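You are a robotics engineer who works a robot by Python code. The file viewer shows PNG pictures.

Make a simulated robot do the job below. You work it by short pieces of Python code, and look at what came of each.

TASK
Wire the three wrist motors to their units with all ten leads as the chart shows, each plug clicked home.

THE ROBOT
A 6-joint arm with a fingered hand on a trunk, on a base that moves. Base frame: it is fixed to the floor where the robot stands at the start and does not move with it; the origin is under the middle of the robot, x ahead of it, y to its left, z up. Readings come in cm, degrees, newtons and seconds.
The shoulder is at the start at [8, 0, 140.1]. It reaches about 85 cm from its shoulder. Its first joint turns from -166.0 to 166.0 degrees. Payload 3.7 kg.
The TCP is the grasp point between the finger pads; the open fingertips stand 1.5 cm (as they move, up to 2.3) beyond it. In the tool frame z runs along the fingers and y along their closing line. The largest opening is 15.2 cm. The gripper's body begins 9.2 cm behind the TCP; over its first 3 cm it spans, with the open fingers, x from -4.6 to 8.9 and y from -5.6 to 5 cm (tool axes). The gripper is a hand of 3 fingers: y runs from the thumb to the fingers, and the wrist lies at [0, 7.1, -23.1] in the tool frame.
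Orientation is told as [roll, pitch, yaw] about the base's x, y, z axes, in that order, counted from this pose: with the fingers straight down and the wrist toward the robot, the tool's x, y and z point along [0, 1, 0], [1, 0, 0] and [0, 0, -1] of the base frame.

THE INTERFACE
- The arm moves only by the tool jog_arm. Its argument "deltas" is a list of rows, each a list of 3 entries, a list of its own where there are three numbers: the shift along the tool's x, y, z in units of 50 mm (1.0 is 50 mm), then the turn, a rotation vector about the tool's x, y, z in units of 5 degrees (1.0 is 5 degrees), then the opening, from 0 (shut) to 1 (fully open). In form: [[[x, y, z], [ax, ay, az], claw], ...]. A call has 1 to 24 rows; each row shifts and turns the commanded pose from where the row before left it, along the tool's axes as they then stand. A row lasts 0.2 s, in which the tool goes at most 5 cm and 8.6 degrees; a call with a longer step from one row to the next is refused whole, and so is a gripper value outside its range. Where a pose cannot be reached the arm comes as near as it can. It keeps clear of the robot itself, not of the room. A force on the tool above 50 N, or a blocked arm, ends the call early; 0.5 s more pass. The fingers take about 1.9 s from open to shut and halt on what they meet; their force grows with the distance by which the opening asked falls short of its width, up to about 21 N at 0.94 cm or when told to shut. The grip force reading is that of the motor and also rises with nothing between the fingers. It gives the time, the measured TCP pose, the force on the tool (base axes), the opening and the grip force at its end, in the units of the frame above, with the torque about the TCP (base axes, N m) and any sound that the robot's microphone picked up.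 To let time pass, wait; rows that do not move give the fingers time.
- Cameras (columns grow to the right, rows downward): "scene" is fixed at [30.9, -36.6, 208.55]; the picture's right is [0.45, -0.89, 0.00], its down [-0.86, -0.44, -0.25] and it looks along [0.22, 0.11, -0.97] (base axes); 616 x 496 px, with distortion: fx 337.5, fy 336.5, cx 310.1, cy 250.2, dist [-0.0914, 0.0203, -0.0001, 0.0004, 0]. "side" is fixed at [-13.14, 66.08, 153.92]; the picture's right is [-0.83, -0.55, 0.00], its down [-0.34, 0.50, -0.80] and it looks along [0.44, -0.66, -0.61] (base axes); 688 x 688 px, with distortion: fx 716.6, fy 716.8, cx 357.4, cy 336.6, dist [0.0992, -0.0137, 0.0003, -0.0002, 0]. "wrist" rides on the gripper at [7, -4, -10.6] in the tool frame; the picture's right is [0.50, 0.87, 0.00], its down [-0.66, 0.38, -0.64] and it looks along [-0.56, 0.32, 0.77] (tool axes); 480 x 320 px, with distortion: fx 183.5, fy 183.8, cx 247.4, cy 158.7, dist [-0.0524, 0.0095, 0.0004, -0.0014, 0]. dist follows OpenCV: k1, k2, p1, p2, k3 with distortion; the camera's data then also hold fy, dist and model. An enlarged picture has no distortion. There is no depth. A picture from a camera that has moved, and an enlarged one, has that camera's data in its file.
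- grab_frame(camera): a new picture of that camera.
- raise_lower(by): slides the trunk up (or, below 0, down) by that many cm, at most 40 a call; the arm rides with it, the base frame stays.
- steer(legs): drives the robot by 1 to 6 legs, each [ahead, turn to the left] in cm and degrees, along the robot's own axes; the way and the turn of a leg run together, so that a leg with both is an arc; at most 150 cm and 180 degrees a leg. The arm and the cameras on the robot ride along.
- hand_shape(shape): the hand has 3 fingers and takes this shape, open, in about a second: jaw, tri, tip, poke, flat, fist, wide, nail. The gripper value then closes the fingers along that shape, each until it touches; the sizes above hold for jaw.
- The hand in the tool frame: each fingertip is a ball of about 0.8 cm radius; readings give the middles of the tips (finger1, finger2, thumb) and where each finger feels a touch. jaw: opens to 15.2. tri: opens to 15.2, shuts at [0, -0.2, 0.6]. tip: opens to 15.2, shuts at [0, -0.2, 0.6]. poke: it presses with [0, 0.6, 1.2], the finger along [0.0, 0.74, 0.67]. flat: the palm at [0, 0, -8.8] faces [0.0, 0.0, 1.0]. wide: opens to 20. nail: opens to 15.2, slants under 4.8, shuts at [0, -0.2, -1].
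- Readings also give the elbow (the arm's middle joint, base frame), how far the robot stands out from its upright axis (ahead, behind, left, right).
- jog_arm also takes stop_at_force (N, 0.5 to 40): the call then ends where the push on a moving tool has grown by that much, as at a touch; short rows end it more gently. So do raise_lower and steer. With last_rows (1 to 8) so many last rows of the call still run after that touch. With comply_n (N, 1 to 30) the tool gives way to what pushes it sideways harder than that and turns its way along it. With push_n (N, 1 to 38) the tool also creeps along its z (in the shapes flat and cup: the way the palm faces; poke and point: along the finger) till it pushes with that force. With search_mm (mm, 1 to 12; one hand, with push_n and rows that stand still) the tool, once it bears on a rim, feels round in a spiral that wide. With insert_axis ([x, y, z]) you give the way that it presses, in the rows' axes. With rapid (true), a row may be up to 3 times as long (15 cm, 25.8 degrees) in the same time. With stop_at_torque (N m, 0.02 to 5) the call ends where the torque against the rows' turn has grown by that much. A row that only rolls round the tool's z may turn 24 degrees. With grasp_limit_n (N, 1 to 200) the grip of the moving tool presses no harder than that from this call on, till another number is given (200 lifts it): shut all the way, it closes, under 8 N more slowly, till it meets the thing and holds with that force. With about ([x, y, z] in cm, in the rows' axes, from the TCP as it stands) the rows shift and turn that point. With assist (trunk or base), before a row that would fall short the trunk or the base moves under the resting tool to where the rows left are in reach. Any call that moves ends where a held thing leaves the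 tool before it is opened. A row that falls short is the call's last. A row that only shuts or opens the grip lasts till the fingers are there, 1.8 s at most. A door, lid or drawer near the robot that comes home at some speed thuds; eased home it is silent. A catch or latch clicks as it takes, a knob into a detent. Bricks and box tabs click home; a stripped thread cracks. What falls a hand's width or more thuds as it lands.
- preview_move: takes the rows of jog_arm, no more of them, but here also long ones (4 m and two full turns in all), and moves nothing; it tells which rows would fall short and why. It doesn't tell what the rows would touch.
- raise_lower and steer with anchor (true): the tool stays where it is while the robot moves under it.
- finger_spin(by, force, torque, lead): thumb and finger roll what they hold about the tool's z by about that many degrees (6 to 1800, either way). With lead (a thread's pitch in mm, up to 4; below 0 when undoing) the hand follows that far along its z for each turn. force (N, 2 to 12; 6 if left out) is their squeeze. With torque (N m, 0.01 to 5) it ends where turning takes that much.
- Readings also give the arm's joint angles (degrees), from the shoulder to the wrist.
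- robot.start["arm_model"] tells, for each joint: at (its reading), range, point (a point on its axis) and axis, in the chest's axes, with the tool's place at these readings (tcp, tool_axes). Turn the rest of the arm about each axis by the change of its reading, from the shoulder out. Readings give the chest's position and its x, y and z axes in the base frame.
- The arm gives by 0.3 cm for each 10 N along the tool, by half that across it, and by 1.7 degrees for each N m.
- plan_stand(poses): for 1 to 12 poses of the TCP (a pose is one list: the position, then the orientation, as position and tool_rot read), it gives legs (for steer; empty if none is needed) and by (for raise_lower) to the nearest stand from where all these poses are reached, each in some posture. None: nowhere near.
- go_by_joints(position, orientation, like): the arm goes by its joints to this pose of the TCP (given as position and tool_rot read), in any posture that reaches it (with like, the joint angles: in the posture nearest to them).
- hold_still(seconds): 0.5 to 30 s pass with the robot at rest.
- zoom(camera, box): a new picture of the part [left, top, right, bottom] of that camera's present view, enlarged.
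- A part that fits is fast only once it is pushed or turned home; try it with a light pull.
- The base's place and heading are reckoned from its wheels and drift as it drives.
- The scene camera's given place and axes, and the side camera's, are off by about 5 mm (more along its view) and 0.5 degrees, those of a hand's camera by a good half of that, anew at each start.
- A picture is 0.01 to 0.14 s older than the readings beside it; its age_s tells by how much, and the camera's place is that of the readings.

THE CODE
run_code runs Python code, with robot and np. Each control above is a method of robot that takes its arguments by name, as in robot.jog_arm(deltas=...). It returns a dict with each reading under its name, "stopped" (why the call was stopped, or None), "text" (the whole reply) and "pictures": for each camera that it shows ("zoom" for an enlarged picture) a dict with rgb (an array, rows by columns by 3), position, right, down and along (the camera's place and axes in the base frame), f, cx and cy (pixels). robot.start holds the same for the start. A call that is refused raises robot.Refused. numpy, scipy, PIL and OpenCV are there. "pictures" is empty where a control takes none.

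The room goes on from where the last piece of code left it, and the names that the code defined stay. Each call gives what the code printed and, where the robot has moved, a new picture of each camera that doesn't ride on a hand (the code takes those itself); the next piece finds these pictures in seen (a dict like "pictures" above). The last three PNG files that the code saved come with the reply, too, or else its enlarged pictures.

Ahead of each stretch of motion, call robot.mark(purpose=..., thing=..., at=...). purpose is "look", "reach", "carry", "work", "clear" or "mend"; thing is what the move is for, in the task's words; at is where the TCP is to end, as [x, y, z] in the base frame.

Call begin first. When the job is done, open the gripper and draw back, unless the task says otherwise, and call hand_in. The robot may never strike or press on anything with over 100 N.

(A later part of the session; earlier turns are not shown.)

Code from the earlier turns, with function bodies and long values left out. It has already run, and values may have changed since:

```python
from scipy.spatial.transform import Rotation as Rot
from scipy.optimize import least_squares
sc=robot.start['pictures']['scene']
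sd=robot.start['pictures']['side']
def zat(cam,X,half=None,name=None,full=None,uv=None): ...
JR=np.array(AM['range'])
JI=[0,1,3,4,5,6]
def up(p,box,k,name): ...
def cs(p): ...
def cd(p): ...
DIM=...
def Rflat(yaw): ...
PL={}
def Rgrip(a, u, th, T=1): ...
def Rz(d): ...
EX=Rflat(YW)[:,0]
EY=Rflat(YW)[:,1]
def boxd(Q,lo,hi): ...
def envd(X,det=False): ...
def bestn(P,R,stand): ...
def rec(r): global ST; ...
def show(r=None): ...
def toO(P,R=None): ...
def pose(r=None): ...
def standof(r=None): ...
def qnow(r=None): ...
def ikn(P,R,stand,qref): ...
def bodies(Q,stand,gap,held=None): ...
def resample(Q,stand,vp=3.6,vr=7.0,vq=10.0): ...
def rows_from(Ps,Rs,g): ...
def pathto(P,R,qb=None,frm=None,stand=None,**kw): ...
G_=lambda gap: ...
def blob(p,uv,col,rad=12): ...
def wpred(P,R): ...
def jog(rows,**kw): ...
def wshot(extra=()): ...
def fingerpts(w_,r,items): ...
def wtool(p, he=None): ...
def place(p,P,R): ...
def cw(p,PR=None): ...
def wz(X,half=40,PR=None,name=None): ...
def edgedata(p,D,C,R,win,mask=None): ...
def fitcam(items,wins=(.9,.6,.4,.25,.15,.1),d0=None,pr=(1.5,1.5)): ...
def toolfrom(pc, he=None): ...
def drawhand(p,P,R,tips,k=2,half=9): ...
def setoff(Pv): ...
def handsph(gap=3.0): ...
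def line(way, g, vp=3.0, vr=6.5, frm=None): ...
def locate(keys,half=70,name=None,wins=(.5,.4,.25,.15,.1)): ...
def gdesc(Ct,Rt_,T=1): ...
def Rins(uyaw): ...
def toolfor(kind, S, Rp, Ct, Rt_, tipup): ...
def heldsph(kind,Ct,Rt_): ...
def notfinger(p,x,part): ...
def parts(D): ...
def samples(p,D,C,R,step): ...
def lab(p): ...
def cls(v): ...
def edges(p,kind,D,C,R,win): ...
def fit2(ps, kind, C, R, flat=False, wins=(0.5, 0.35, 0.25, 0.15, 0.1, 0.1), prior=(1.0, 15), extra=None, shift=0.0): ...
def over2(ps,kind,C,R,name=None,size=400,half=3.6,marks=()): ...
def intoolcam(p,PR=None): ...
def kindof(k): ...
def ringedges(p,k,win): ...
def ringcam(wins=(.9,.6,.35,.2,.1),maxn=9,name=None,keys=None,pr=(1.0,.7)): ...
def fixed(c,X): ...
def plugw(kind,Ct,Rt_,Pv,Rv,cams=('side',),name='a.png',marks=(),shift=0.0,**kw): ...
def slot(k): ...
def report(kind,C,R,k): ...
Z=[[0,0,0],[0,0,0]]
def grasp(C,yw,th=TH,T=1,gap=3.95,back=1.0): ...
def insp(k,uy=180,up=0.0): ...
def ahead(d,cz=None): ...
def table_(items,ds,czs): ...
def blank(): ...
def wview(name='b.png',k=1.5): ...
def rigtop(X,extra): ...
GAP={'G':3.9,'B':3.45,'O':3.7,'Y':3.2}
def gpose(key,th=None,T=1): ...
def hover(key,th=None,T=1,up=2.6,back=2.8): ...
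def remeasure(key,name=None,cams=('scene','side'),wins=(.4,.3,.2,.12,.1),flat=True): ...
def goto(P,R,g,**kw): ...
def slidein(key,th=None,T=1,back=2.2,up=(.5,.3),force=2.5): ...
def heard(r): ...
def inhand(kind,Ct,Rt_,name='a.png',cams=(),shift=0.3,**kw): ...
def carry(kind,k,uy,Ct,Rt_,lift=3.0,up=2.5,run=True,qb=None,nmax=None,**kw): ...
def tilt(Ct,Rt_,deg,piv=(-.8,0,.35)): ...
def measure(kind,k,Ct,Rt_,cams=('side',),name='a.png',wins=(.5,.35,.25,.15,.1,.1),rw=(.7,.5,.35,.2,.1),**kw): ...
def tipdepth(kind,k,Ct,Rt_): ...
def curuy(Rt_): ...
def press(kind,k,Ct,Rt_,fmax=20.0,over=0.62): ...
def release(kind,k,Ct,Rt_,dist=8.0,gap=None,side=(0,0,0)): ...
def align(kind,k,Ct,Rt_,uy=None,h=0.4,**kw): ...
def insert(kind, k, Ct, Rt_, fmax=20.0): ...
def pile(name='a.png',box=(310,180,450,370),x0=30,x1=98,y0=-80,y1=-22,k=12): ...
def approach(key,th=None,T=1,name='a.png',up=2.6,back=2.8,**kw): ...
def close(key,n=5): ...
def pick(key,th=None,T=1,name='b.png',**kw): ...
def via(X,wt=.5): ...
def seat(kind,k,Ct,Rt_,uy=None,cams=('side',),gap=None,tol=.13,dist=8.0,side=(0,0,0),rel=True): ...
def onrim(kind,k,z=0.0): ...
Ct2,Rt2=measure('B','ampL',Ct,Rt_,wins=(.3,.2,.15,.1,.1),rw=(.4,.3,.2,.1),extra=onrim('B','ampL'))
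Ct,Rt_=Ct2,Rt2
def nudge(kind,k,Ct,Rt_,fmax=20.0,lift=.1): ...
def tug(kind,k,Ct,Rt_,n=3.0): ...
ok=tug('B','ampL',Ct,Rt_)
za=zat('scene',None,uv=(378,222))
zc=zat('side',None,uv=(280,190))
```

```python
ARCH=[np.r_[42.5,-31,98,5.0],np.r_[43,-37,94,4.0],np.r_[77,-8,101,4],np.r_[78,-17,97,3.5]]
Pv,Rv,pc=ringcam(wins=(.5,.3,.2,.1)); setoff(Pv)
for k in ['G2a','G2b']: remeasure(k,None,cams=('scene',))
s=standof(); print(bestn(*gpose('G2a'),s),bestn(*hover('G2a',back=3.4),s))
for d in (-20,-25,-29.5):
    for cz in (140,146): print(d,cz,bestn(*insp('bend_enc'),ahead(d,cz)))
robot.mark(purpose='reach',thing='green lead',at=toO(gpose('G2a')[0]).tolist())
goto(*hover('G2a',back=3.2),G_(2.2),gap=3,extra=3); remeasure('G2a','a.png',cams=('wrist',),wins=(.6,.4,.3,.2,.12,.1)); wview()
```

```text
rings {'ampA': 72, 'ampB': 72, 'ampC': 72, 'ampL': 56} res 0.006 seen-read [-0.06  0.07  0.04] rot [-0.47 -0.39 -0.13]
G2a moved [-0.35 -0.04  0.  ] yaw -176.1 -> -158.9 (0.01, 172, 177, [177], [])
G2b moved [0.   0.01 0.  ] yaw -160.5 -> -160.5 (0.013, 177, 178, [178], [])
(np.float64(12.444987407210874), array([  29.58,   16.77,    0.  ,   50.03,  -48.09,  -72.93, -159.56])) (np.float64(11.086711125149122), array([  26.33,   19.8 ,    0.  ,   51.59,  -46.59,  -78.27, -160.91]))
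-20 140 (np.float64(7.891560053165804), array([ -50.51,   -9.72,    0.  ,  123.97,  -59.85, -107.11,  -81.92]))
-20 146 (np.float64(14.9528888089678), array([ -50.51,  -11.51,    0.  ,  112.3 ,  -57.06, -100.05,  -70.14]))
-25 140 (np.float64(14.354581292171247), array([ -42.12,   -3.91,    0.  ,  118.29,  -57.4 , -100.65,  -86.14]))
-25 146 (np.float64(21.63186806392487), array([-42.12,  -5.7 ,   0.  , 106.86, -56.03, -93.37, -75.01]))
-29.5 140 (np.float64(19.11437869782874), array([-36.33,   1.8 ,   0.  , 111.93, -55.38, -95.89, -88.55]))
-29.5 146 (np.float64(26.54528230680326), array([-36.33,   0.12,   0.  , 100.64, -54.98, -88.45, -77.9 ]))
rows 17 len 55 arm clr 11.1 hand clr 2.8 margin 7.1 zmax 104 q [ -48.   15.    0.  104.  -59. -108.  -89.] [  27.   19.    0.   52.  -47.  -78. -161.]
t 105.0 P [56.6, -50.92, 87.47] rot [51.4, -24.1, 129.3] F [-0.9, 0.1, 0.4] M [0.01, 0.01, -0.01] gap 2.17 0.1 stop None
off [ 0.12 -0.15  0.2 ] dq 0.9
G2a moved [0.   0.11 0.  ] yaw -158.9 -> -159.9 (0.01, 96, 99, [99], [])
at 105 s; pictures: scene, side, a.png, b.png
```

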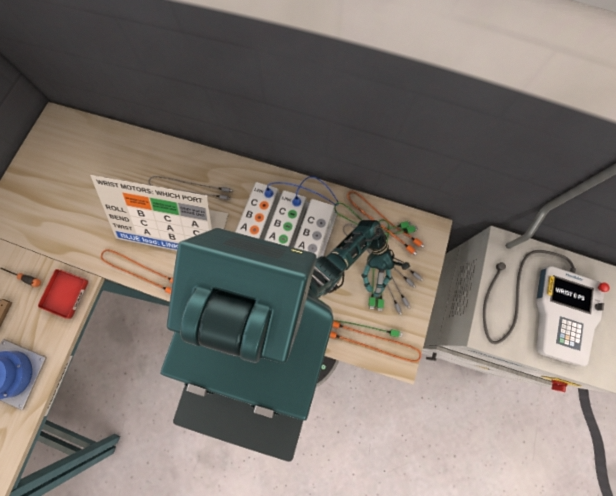

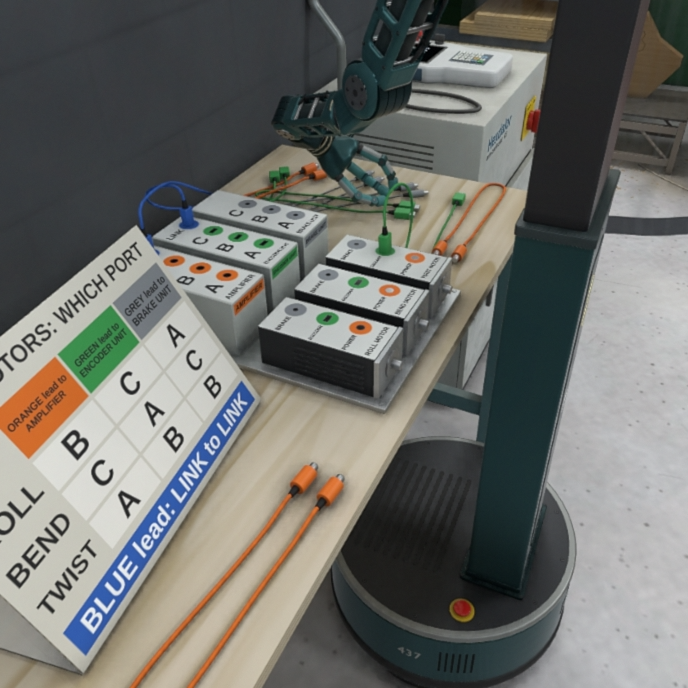

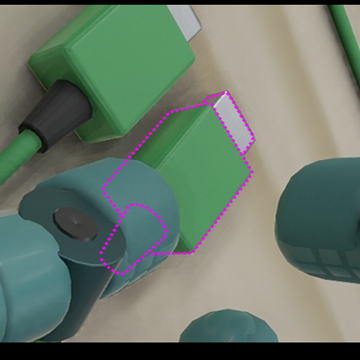

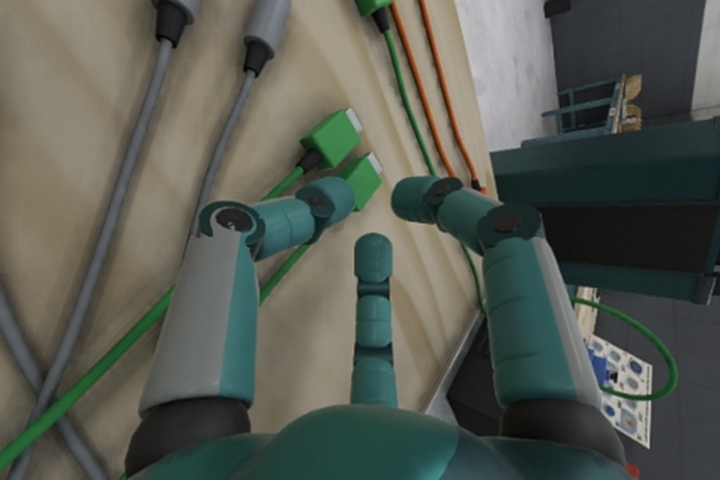

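```python
def slidein(key,th=None,T=1,back=2.2,up=(.4,.15),force=2.5,narrow=None):
    kind,C,yw=PL[key]; Pg,Rg=gpose(key,th,T); a=Rflat(yw)[:,0]; g=G_(GAP[kind])
    if narrow:
        Pa=Pg-back*a+[0,0,up[0]-.3]; Pb=Pg-(back-.5)*a+[0,0,up[0]]
        rows=line([(Pa,Rg)],G_(narrow),vp=.5)+line([(Pb,Rg)],g,vp=.15,frm=(Pa,Rg))+line([(Pg+[0,0,up[1]],Rg),(Pg-[0,0,.6],Rg)],g,vp=[.5,.15],frm=(Pb,Rg))
    else: rows=line([(Pg-back*a+[0,0,up[0]],Rg),(Pg+[0,0,up[1]],Rg),(Pg-[0,0,.6],Rg)],g,vp=[.5,.5,.15])
    r=jog(rows,stop_at_force=force)
    P_,R_=pose(); e=Rflat(yw).T@(P_-Pg); print('at',e,'F',r['force']); return e
Ct,Rt_=pick('G2a',narrow=2.2,back=2.5); wview('c.png')
```

```text
STOPPED: stopped in row 20: the force on the tool changed by as much as was asked; the commanded pose now lies on the row's line, as far along as the tool got
at [ 0.15 -0.2  -0.24] F [-0.2, 0.7, 1.6]
G2a moved [-0.24 -0.02  0.  ] yaw -159.9 -> -158.0 (0.011, 139, 156, [156], [])
rel [-0.09 -0.12 -0.24]
gap 1.98 16.0 F [-0.07, -0.06, 0.56] [[-0.13, 0.0, 1.18], [-1.54, 0.45, 0.51], [-0.31, -1.41, 0.56]] [[0.14, 0.11, 0.45], [-1.7, 1.0, 0.42], [-0.03, -1.89, 0.48]]
in hand [-0.83 -0.37  1.72] (0.019, 96, 111, [111], []) theta 54.8 side -3.0 roll -1.3 tips(a,s,u) [[-0.41, 0.06, 1.62], [-1.19, -1.57, 0.66], [-0.96, 1.76, 0.7]]
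at 112 s; pictures: scene, side, b.png, c.png
```

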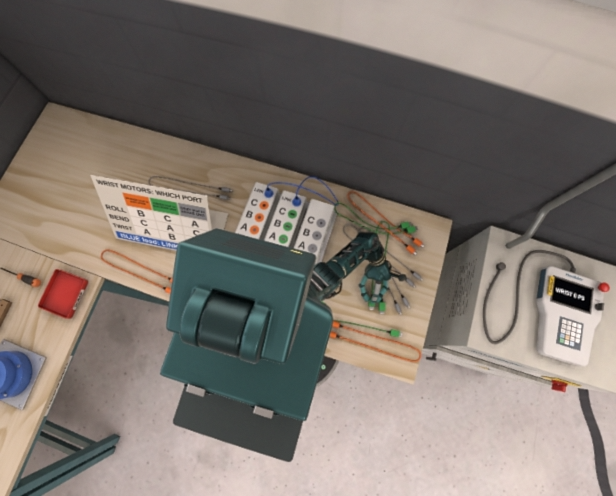

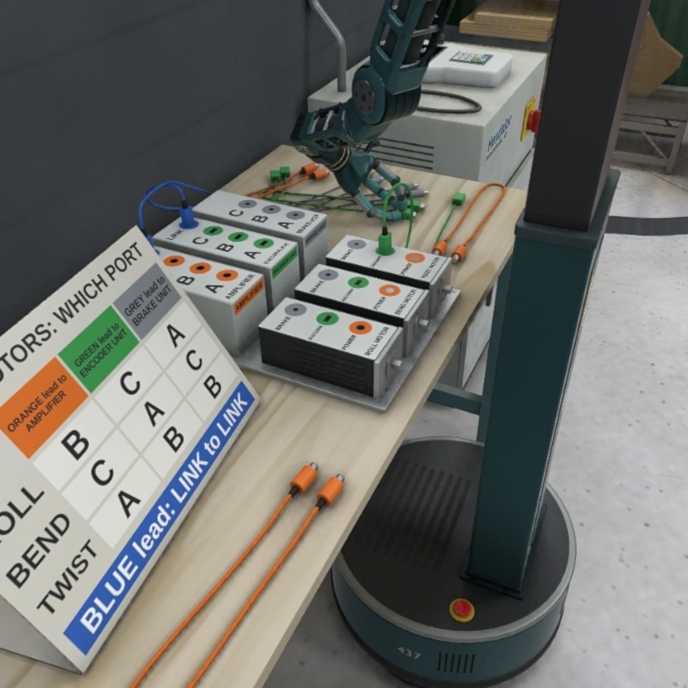

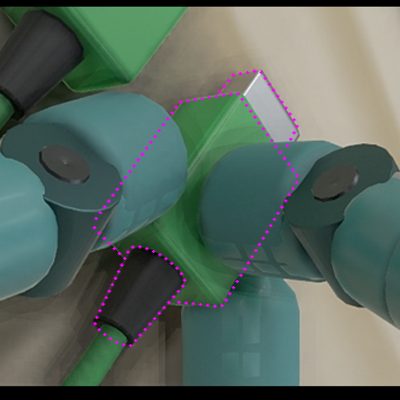

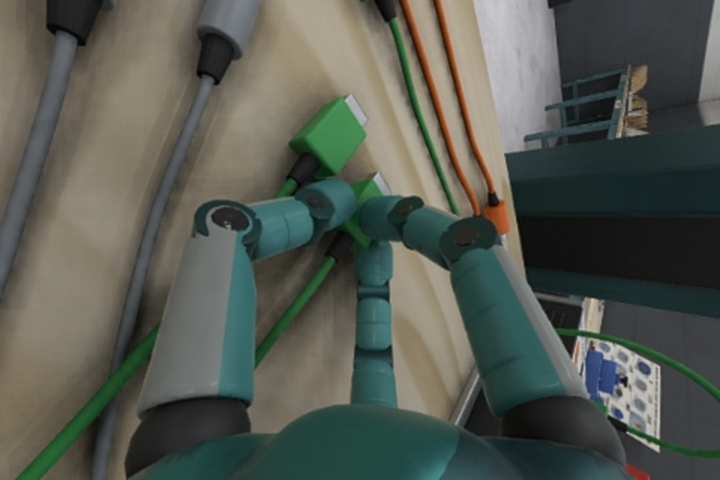

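```python
robot.mark(purpose='carry',thing='green lead',at=toO(insp('bend_enc',up=-1)[0]).tolist())
P_,R_=pose(); r=jog(line([(P_+[0,0,.8],R_),(P_+[0,0,4.5],R_)],0.0,vp=[.8,1.3])); show()
r=rec(robot.steer(legs=[[-29,0]],stop_at_force=5)); show(); print(r.get('touch'),standof())
pile('b.png',box=(280,165,450,400),y1=5,x0=15,k=9)
```

```text
t 113.0 P [53.39, -51.82, 88.83] rot [50.6, -24.1, 128.5] F [-0.2, -0.2, 0.0] M [0.02, -0.03, 0.02] gap 1.98 14.8 stop None
t 120.0 P [24.96, -57.02, 88.88] rot [50.7, -24.2, 128.6] F [0.4, 0.2, -0.7] M [-0.02, 0.01, 0.03] gap 1.98 14.9 stop None
[[-0.46, -0.24, 0.64], [-1.37, 0.55, 0.42], [-0.29, -1.44, 0.52]] (np.float64(-2.466534980292964), np.float64(-34.90498309171115), 10.784029838449067, np.float64(146.41461326591104))
at 120 s; pictures: scene, side, b.png
```

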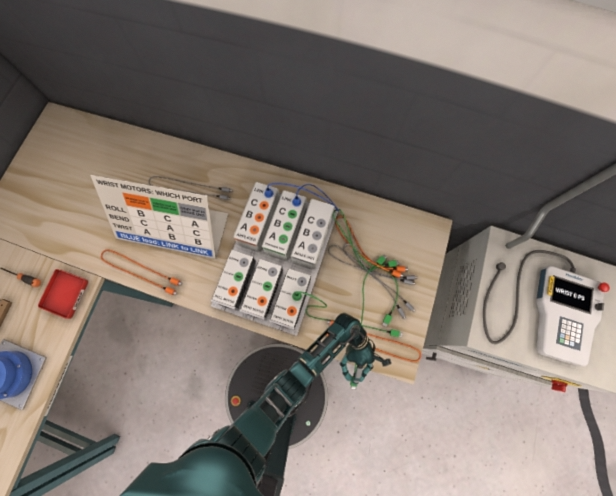

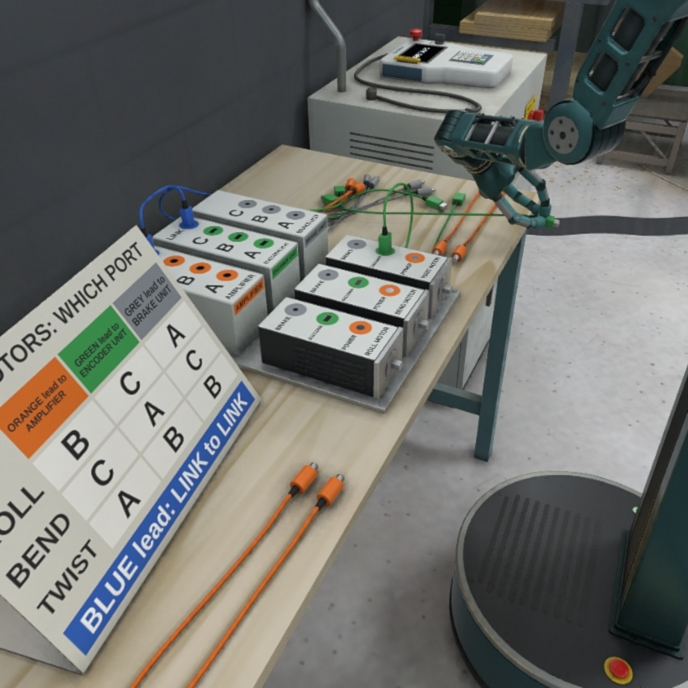

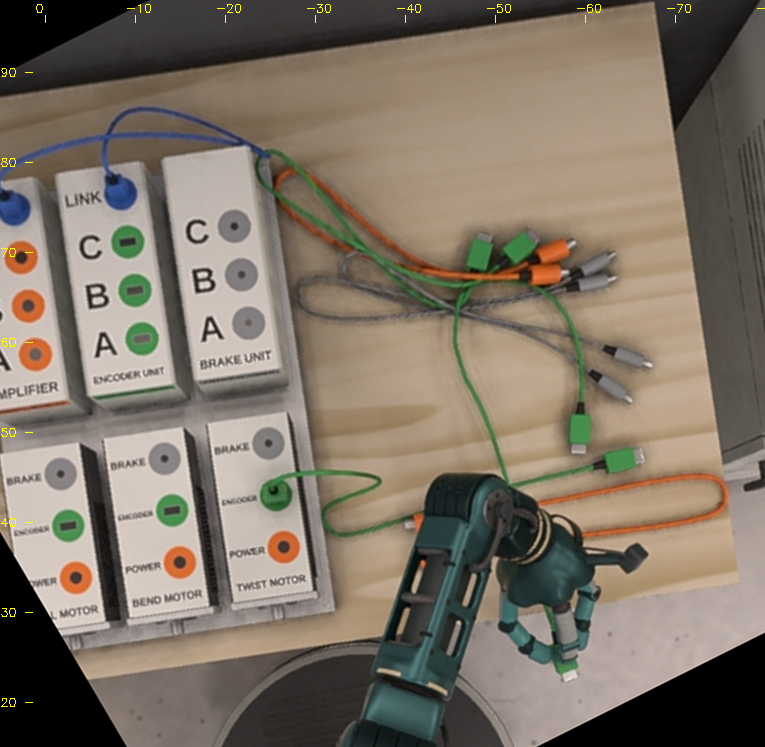

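```python
za=zat('scene',np.array([66,-47,83.]),full=cs(sc)); up(za,(60,90,580,420),2.2,'a.png')
zc=zat('side',np.array([66,-50,83.]),full=cd(sd)); up(zc,(80,200,688,520),1.9,'b.png')
```

```text
at 120 s; pictures: a.png, b.png
```

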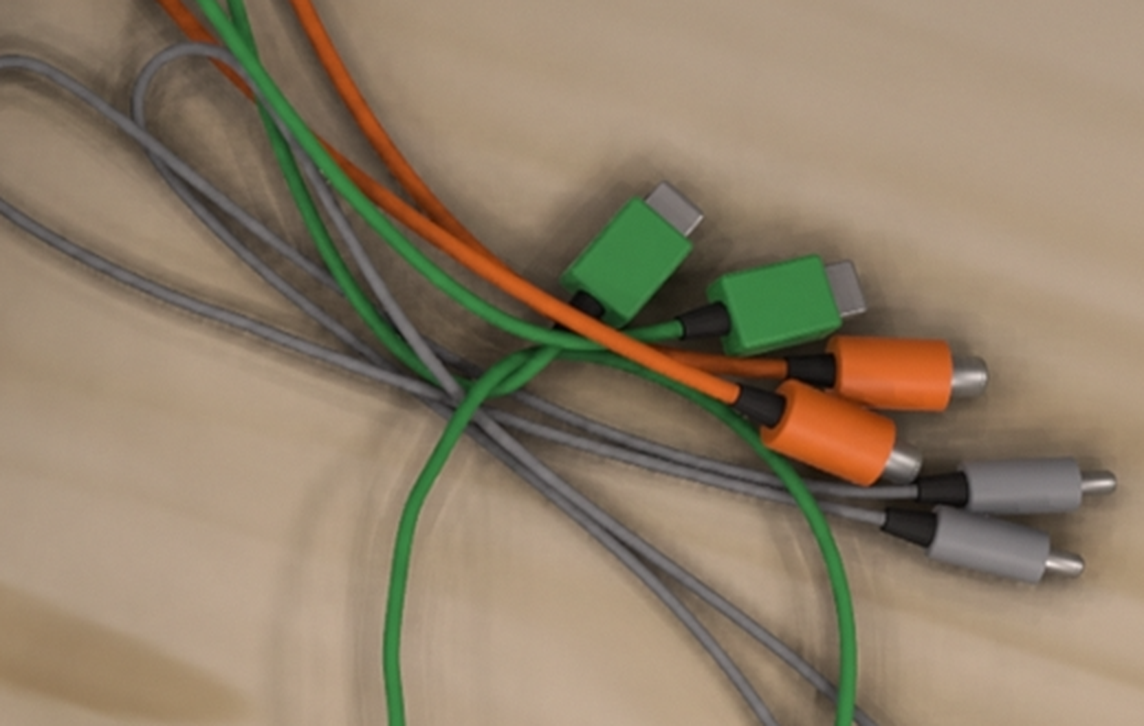

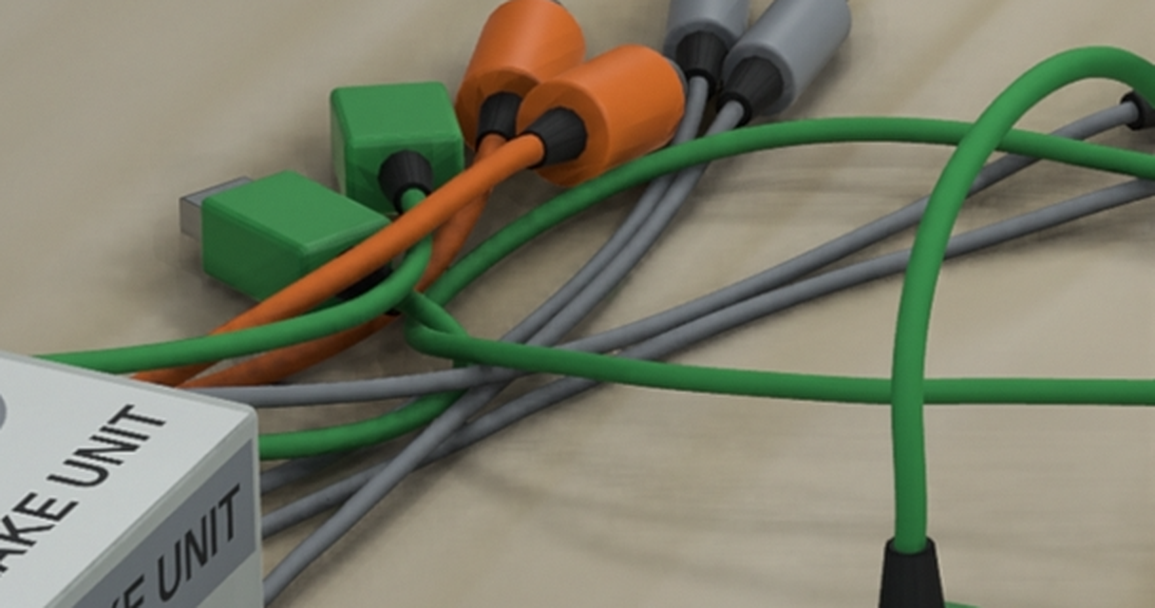

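```python
P_,R_=pose(); s=standof()
for tgt in [P_+[0,-3,12],P_+[-2,-5,20]]: print(ikn(tgt,R_,s,qnow()))
robot.mark(purpose='mend',thing='green lead',at=toO(P_+[-12,-6,16]).tolist())
rows=line([(P_+[-2,-4,16],R_)],0.0,vp=2.0); print(robot.preview_move(deltas=rows)['text'])
r=jog(rows); show()
r=rec(robot.steer(legs=[[-9,0]],stop_at_force=4)); show(); print(r.get('touch'),standof())
za=zat('scene',np.array([62,-47,83.]),half=70,full=cs(sc)); up(za,(0,0,616,500),1.6,'a.png')
zc=zat('side',np.array([60,-50,83.]),half=75,full=cd(sd)); up(zc,(0,130,688,520),1.6,'b.png')
```

```text
[  34.08   12.55    0.     92.8   -45.34  -97.28 -189.79]
[  38.26   14.78    0.    107.72  -46.8  -106.46 -205.11]
would fall short: row 2, 3, 4, 5, 6, 7, 8, 9 (row 2: joint 6 at its end (1 is at the shoulder); short by 1.1 cm and 0.0 degrees; another posture of the arm reaches the last pose; with assist the robot looks for a place from which the rows are in reach)
fingertips at the last pose, as now bent (base frame): [[22.8, -61.1, 104.6], [22.6, -59.3, 103.8], [23.7, -62.5, 103.8]]
t 120.9 P [24.79, -57.54, 91.29] rot [51.0, -23.8, 128.1] F [0.4, 0.3, -0.5] M [-0.01, -0.03, -0.01] gap 1.98 14.7 stop None
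t 124.0 P [16.05, -59.24, 91.3] rot [50.9, -23.8, 128.2] F [0.3, 0.2, -0.3] M [-0.01, -0.01, -0.01] gap 2.02 14.8 stop None
[[-0.43, -0.3, 0.74], [-1.38, 0.5, 0.46], [-0.35, -1.45, 0.42]] (np.float64(-11.396534980292964), np.float64(-36.59498309171115), 10.78965834951253, np.float64(146.35461326591104))
at 124 s; pictures: scene, side, a.png, b.png
```

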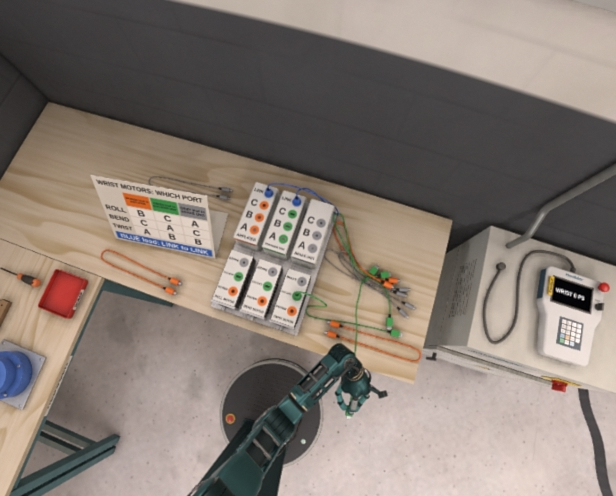

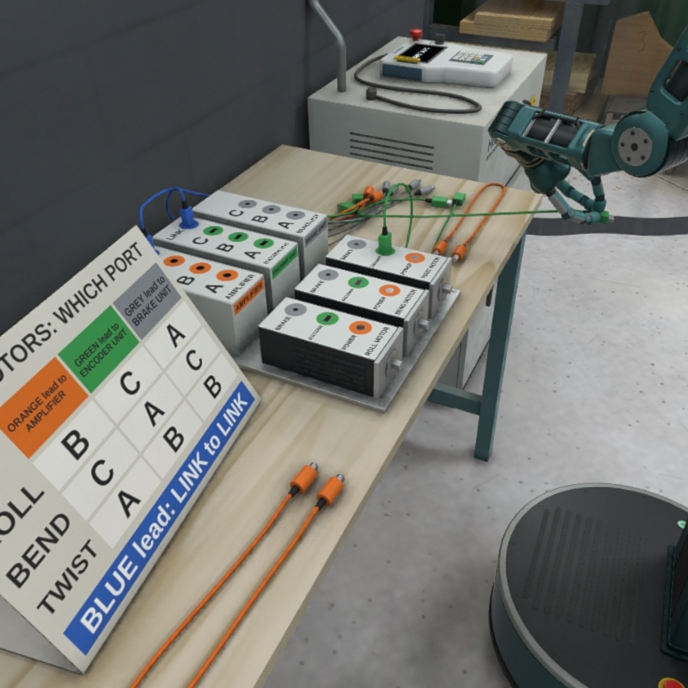

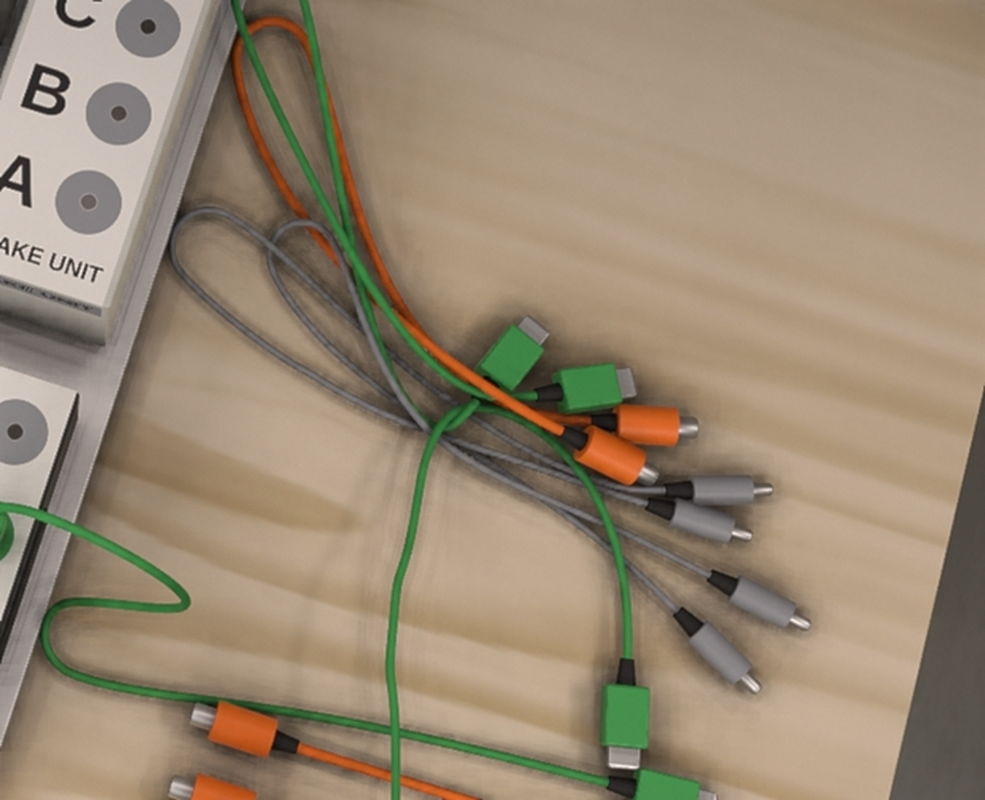

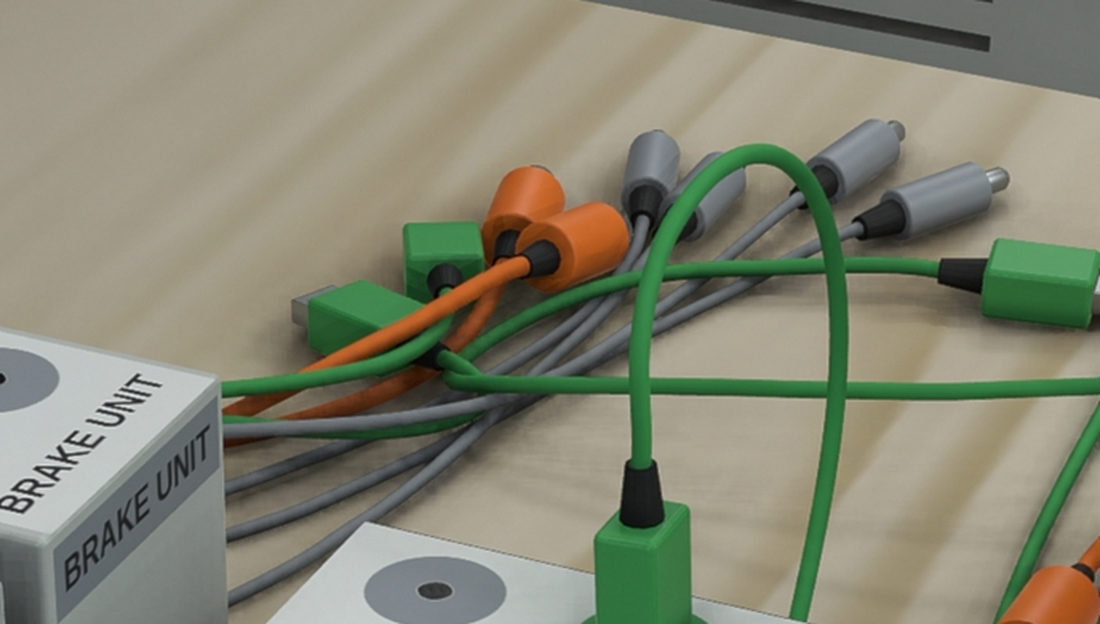

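```python
Ct,Rt_=inhand('G',Ct,Rgrip([1,0,0],[0,0,1],62).T,cams=())
s=standof(); Ri=insp('encC')[1]
for X in [(44,-54,145),(48,-54,145),(50,-52,144),(46,-52,147)]:
    for dy in (0,20,-20):
        R=Rz(dy)@Ri; print(X,dy,bestn(np.array(X,float),R,s))
for d in (24,28,32): print(d,bestn(*insp('encC'),ahead(d)),bestn(*grasp(np.array([82,-46,83.2]),0),ahead(d)),bestn(*grasp(np.array([82,-46,83.2]),-45),ahead(d)))
```

```text
in hand [-1.02 -0.46  1.73] (0.018, 93, 103, [103], []) theta 61.9 side -2.6 roll 2.6 tips(a,s,u) [[-0.84, 0.05, 1.54], [-1.15, -1.44, 0.82], [-0.96, 1.81, 0.63]]
(44, -54, 145) 0 (-99, None)
(44, -54, 145) 20 (-99, None)
(44, -54, 145) -20 (-99, None)
(48, -54, 145) 0 (-99, None)
(48, -54, 145) 20 (np.float64(1.9220955759609808), array([  38.68,   72.49,    0.  ,   96.33,   12.71, -113.08, -156.77]))
(48, -54, 145) -20 (-99, None)
(50, -52, 144) 0 (np.float64(1.6795200444202578), array([  28.55,   70.74,    0.  ,   98.24,  -14.41, -113.32, -150.53]))
(50, -52, 144) 20 (np.float64(4.451480800657976), array([  35.07,   71.43,    0.  ,   94.96,    9.31, -110.55, -156.45]))
(50, -52, 144) -20 (np.float64(1.2312574103342229), array([  21.98,   71.35,    0.  ,   95.35,  -37.82, -113.77, -144.03]))
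(46, -52, 147) 0 (-99, None)
(46, -52, 147) 20 (-99, None)
(46, -52, 147) -20 (-99, None)
24 (np.float64(35.61111812273269), array([-24.58,  17.18,   0.  ,  83.75, -52.05, -79.39, -84.84])) (-99, None) (-99, None)
28 (np.float64(31.88505604882519), array([-27.22,  10.97,   0.  ,  92.72, -52.52, -83.11, -85.46])) (-99, None) (-99, None)
32 (np.float64(28.29671317535646), array([-30.43,   5.11,   0.  , 100.42, -53.37, -86.7 , -85.05])) (-99, None) (np.float64(22.058232101664395), array([ 24.09,  23.78,   0.  ,  38.06,  38.43, -22.78,  44.07]))
at 124 s; pictures: a.png
```

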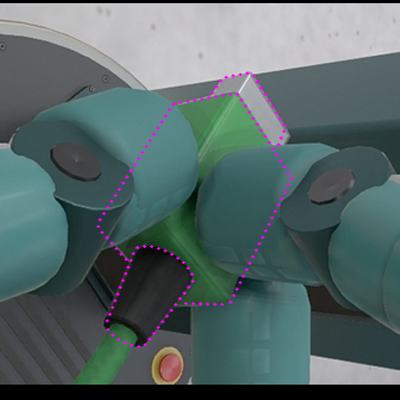

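```python
for X in [(44,-54,144),(47,-54,144)]:
    for dp in (15,25):
        for dy in (0,20):
            R=Rz(dy)@Rot.from_rotvec(-EY*np.radians(dp)).as_matrix()@Ri; print(X,dp,dy,R[:,2],bestn(np.array(X,float),R,s))
PH=np.array([46.,-54,144]); RH=Rz(5)@Rot.from_rotvec(-EY*np.radians(18)).as_matrix()@Ri
qa=qnow(); Ps,Rs,Q=pathto(PH,RH,gap=1.5,held=heldsph('G',Ct,Rt_),vp=3.0); print(np.c_[Ps,Q[:,JI],np.linalg.norm(Ps-[62,-48,83],axis=1)][::2].round())
rows=rows_from(Ps,Rs,0.0); print(robot.preview_move(deltas=rows[:24])['text'])
```

```text
(44, -54, 144) 15 0 [ 0.64  0.09 -0.77] (-99, None)
(44, -54, 144) 15 20 [ 0.57  0.31 -0.77] (np.float64(4.9635330549839125), array([  47.63,   62.  ,    0.  ,  115.37,   27.75, -110.04, -144.31]))
(44, -54, 144) 25 0 [ 0.76  0.11 -0.64] (np.float64(5.658133242491729), array([  41.17,   55.2 ,    0.  ,  129.89,    3.82, -109.34, -136.45]))
(44, -54, 144) 25 20 [ 0.67  0.36 -0.64] (np.float64(13.933766704911719), array([  51.16,   56.15,    0.  ,  120.02,   33.23, -101.07, -138.97]))
(47, -54, 144) 15 0 [ 0.64  0.09 -0.77] (np.float64(3.8379570535106495), array([  36.33,   61.81,    0.  ,  117.  ,   -3.05, -111.16, -142.92]))
(47, -54, 144) 15 20 [ 0.57  0.31 -0.77] (np.float64(9.546768444719604), array([  44.98,   62.91,    0.  ,  109.47,   24.48, -105.45, -146.4 ]))
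(47, -54, 144) 25 0 [ 0.76  0.11 -0.64] (np.float64(11.090902291518702), array([  38.6 ,   55.64,    0.  ,  124.01,    1.15, -103.91, -136.81]))
(47, -54, 144) 25 20 [ 0.67  0.36 -0.64] (np.float64(18.042024314200262), array([  48.22,   57.11,    0.  ,  114.43,   29.96,  -96.96, -141.15]))
rows 22 len 61 arm clr 18.5 hand clr 11.8 margin -0.2 zmax 144 q [  30.   12.    0.   73.  -46.  -85. -172.] [  40.   60.    0.  120.    7. -110. -141.]
[[  17.  -59.   92.   30.   12.   73.  -46.  -85. -172.   47.]
 [  20.  -59.   95.   31.   14.   80.  -43.  -90. -172.   45.]
 [  24.  -58.   99.   31.   17.   90.  -39.  -95. -172.   43.]
 [  27.  -58.  104.   32.   21.   98.  -34. -100. -172.   41.]
 [  31.  -58.  108.   33.   25.  105.  -29. -104. -171.   41.]
 [  34.  -58.  113.   34.   30.  111.  -23. -107. -169.   42.]
 [  37.  -57.  118.   35.   34.  115.  -17. -109. -166.   44.]
 [  40.  -57.  124.   37.   39.  119.  -12. -110. -162.   47.]
 [  42.  -56.  129.   38.   44.  121.   -6. -110. -157.   51.]
 [  44.  -56.  135.   39.   50.  122.   -1. -110. -151.   55.]
 [  45.  -55.  140.   40.   56.  121.    4. -110. -145.   60.]
 [  46.  -54.  144.   40.   60.  120.    7. -110. -141.   63.]]
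every row is in reach
fingertips at the last pose, as now bent (base frame): [[45.3, -54.4, 143.6], [45.6, -52.6, 144.2], [46.5, -55.9, 144.1]]
at 124 s; pictures: scene, side
```

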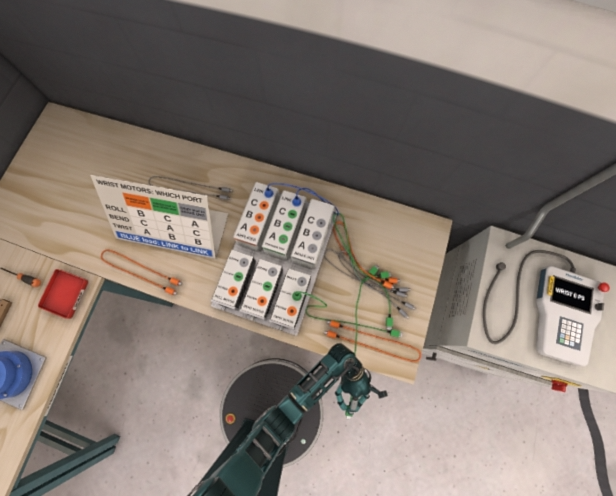

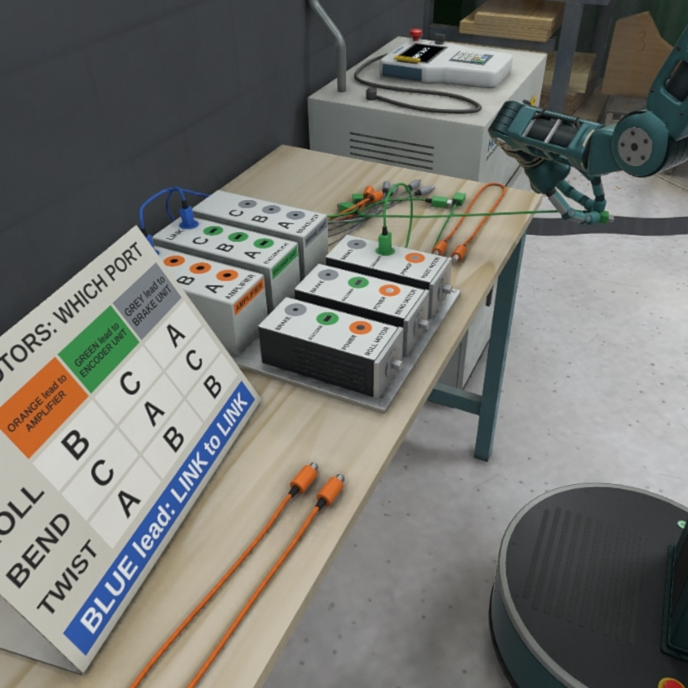

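```python
import inspect
def plan(qa,qb,stand,gap=3.5,held=None,K=12,hm=3.0,extra=6.0,cost=None,init=None):
    t=np.linspace(0,1,K+1)[:,None]; Q0=qa+(qb-qa)*t if init is None else init
    def d_(Q):
        P,R,X,rad,loc=bodies(Q,stand,gap,held); Xf=X.reshape(-1,3)
        return P,R,(envd(Xf).reshape(len(Q),-1)-rad),(rigtop(Xf,extra).reshape(len(Q),-1)-rad),loc
    Pe,_,de,dt,_=d_(np.array([qa,qb])); sg=np.sign(qa[5]) if qa[5]*qb[5]>0 else 0; ix=np.arange(2*K+1)[:,None]
    def rs(z):
        Q=Q0.copy(); Q[1:-1,JI]=z.reshape(K-1,6); Qm=np.empty((2*K+1,7)); Qm[::2]=Q; Qm[1::2]=(Q[1:]+Q[:-1])/2
        P,R,d,d2,loc=d_(Qm); Pk,Rk=P[::2],R[::2]
        da=np.linalg.norm(P-Pe[0],axis=1)[:,None]; db=np.linalg.norm(P-Pe[1],axis=1)[:,None]
        need=np.minimum(np.r_[[2.5]*7,[hm]*(d.shape[1]-7)],np.minimum(de[0]+.5*da,de[1]+.5*db)); need2=np.minimum(0,np.minimum(dt[0]+.6*da,dt[1]+.6*db))
        dP=np.diff(Pk,axis=0); dR=np.diff(Rk,axis=0).reshape(K,9)*40; dQ=np.diff(Q,axis=0)
        m=np.minimum(Qm-JR[:,0],JR[:,1]-Qm)[:,JI]; me=np.minimum(np.minimum(m[0]+ix,m[-1]+2*K-ix),7)
        col=boxd(loc.reshape(-1,3),[-25,-12,-150],[-5,12,30])-7.5
        r=[dP.ravel()/3,dR.ravel()/9,dQ.ravel()/16,np.diff(dP,axis=0).ravel()/2,np.diff(dQ,axis=0).ravel()/8,4*np.maximum(need-d,0).ravel(),2*np.maximum(need2-d2,0).ravel(),np.maximum(me-m,0).ravel(),np.maximum(min(24,qa[3],qb[3])-Qm[:,3],0),3*np.maximum(-col,0),np.maximum(min(15,abs(qa[5]),abs(qb[5]))-sg*Qm[:,5],0)*abs(sg)]
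        if cost is not None: r.append(cost(P,R))
        return np.concatenate(r)
    f=least_squares(rs,Q0[1:-1,JI].ravel(),max_nfev=40,x_scale=10)
    Q=Q0.copy(); Q[1:-1,JI]=f.x.reshape(K-1,6); return Q
def safe(rows,**kw):
    for i in range(0,len(rows),24):
        t=robot.preview_move(deltas=rows[i:i+24])['text']; assert t.startswith('every row'),t
        r=jog(rows[i:i+24],**kw)
        if r['stopped']: break
    return r
RH=Rz(12)@Rot.from_rotvec(-EY*np.radians(22)).as_matrix()@Ri
Ps,Rs,Q=pathto(PH,RH,gap=1.5,held=heldsph('G',Ct,Rt_),vp=2.8); rows=rows_from(Ps,Rs,0.0); n1=int(np.argmax(Ps[:,2]>133)); print(n1,Ps[n1])
robot.mark(purpose='mend',thing='green lead',at=toO(PH).tolist())
r=safe(rows[:n1]); show(); print(r.get('touch'))
zc=zat('side',np.array([60,-50,95.]),half=130,full=cd(sd),name='b.png'); wview('c.png')
```

```text
rows 24 len 61 arm clr 18.5 hand clr 11.8 margin -0.1 zmax 144 q [  30.   12.    0.   73.  -46.  -85. -172.] [  45.   58.    0.  120.   19. -104. -139.]
20 [ 44.05 -55.16 135.28]
t 128.7 P [43.2, -55.93, 135.12] rot [-31.9, 16.4, 131.5] F [0.7, 0.9, -0.6] M [0.02, 0.04, 0.0] gap 2.03 20.5 stop None
[[-0.43, -0.35, 0.84], [-1.46, 0.64, 0.37], [-0.22, -1.41, 0.31]]
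at 129 s; pictures: scene, side, b.png, c.png
```

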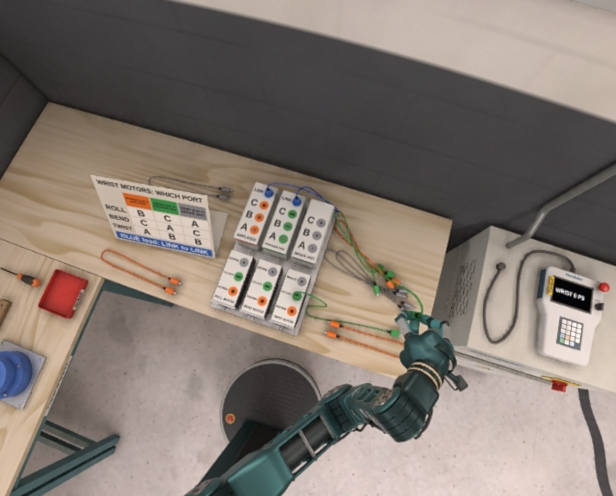

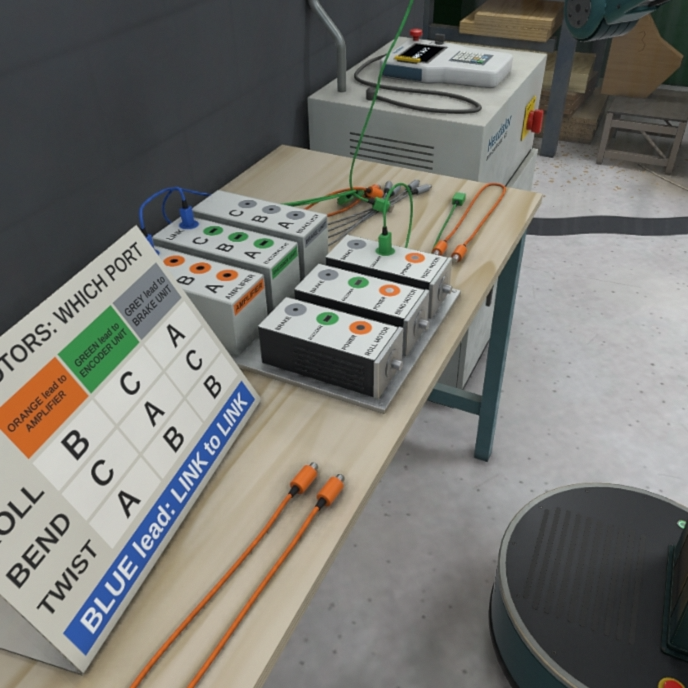

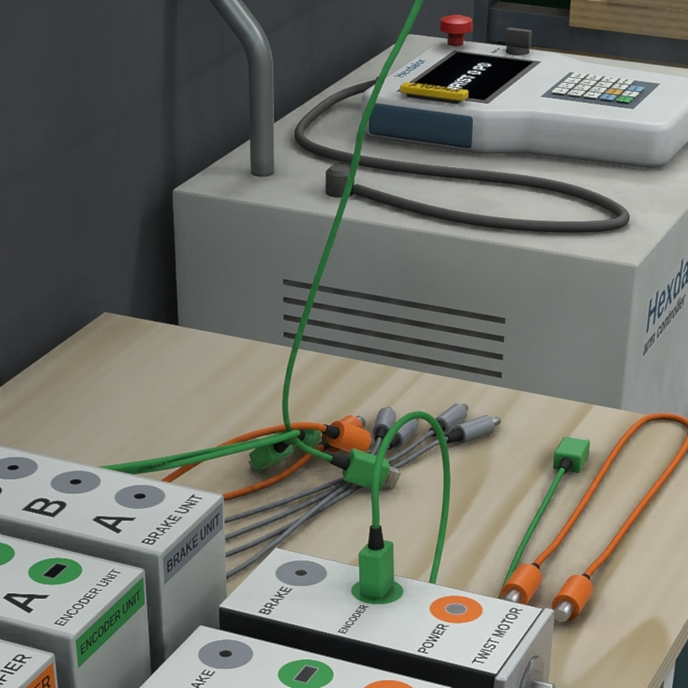

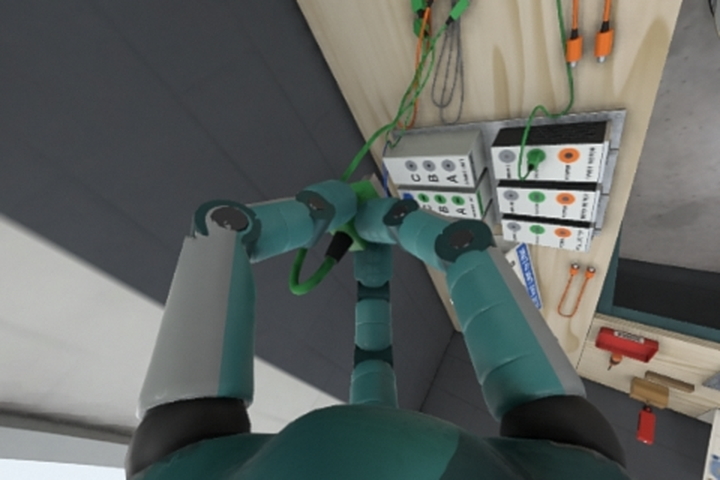

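```python
r=safe(rows[n1:]); show(); print(r.get('touch'))
zc=zat('side',np.array([60,-48,88.]),half=75,full=cd(sd),name='b.png')
```

```text
t 131.2 P [45.12, -54.66, 143.9] rot [-42.9, 21.2, 132.1] F [0.6, -0.6, -0.1] M [-0.03, 0.05, -0.02] gap 2.13 20.9 stop None
[[-0.38, -0.35, 0.82], [-1.45, 0.66, 0.4], [-0.32, -1.47, 0.39]]
at 131 s; pictures: scene, side, b.png
```

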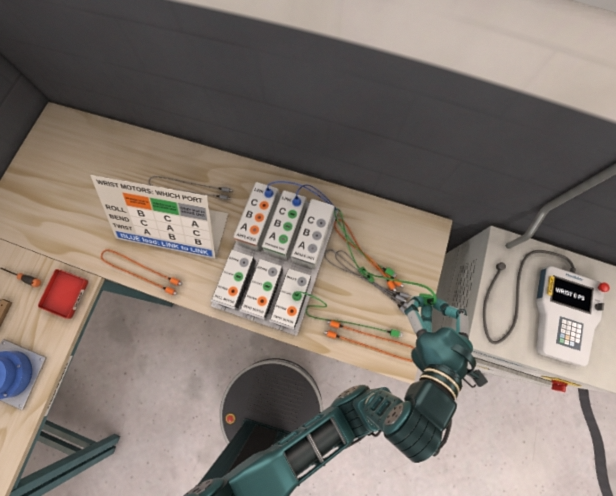

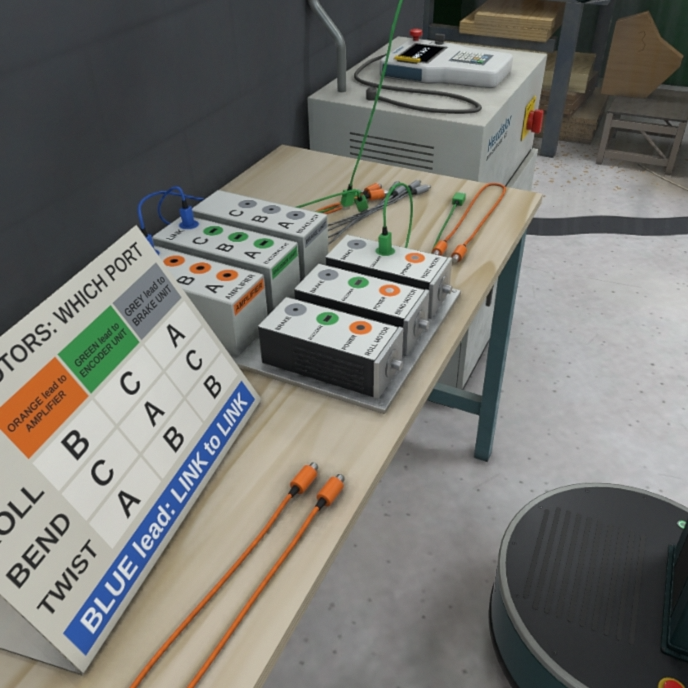

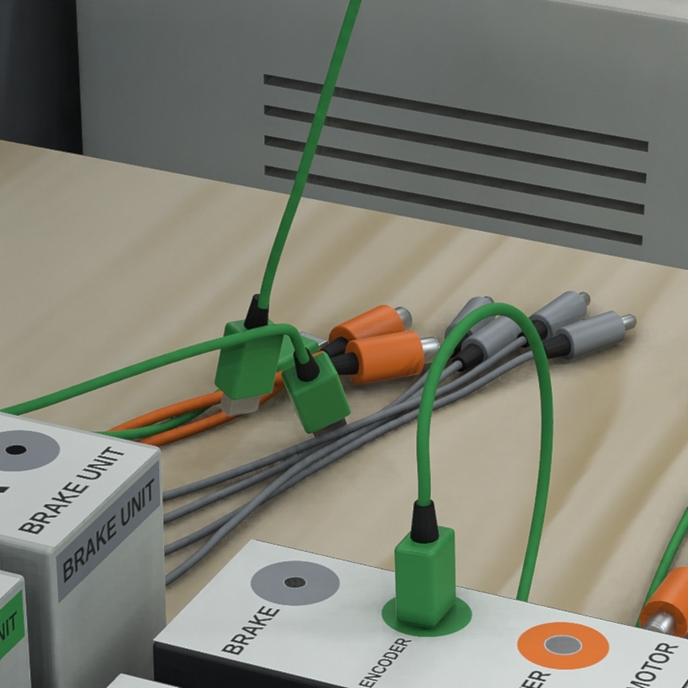

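```python
robot.mark(purpose='carry',thing='green lead',at=toO(insp('encC',up=-1)[0]).tolist())
r=rec(robot.raise_lower(by=1.4))
r=rec(robot.steer(legs=[[22,0]],stop_at_force=5)); show(); print(r.get('touch'),standof())
zc=zat('side',np.array([66,-48,88.]),half=75,full=cd(sd),name='b.png')
```

```text
t 138.0 P [66.58, -50.45, 145.23] rot [-42.9, 21.3, 132.2] F [0.6, 1.0, -0.9] M [0.0, 0.02, -0.03] gap 2.14 21.1 stop None
[[-0.44, -0.47, 0.84], [-1.48, 0.55, 0.5], [-0.26, -1.36, 0.5]] (np.float64(10.043465019707035), np.float64(-32.53498309171115), 10.923396895745476, np.float64(147.60461326591104))
at 138 s; pictures: scene, side, b.png
```

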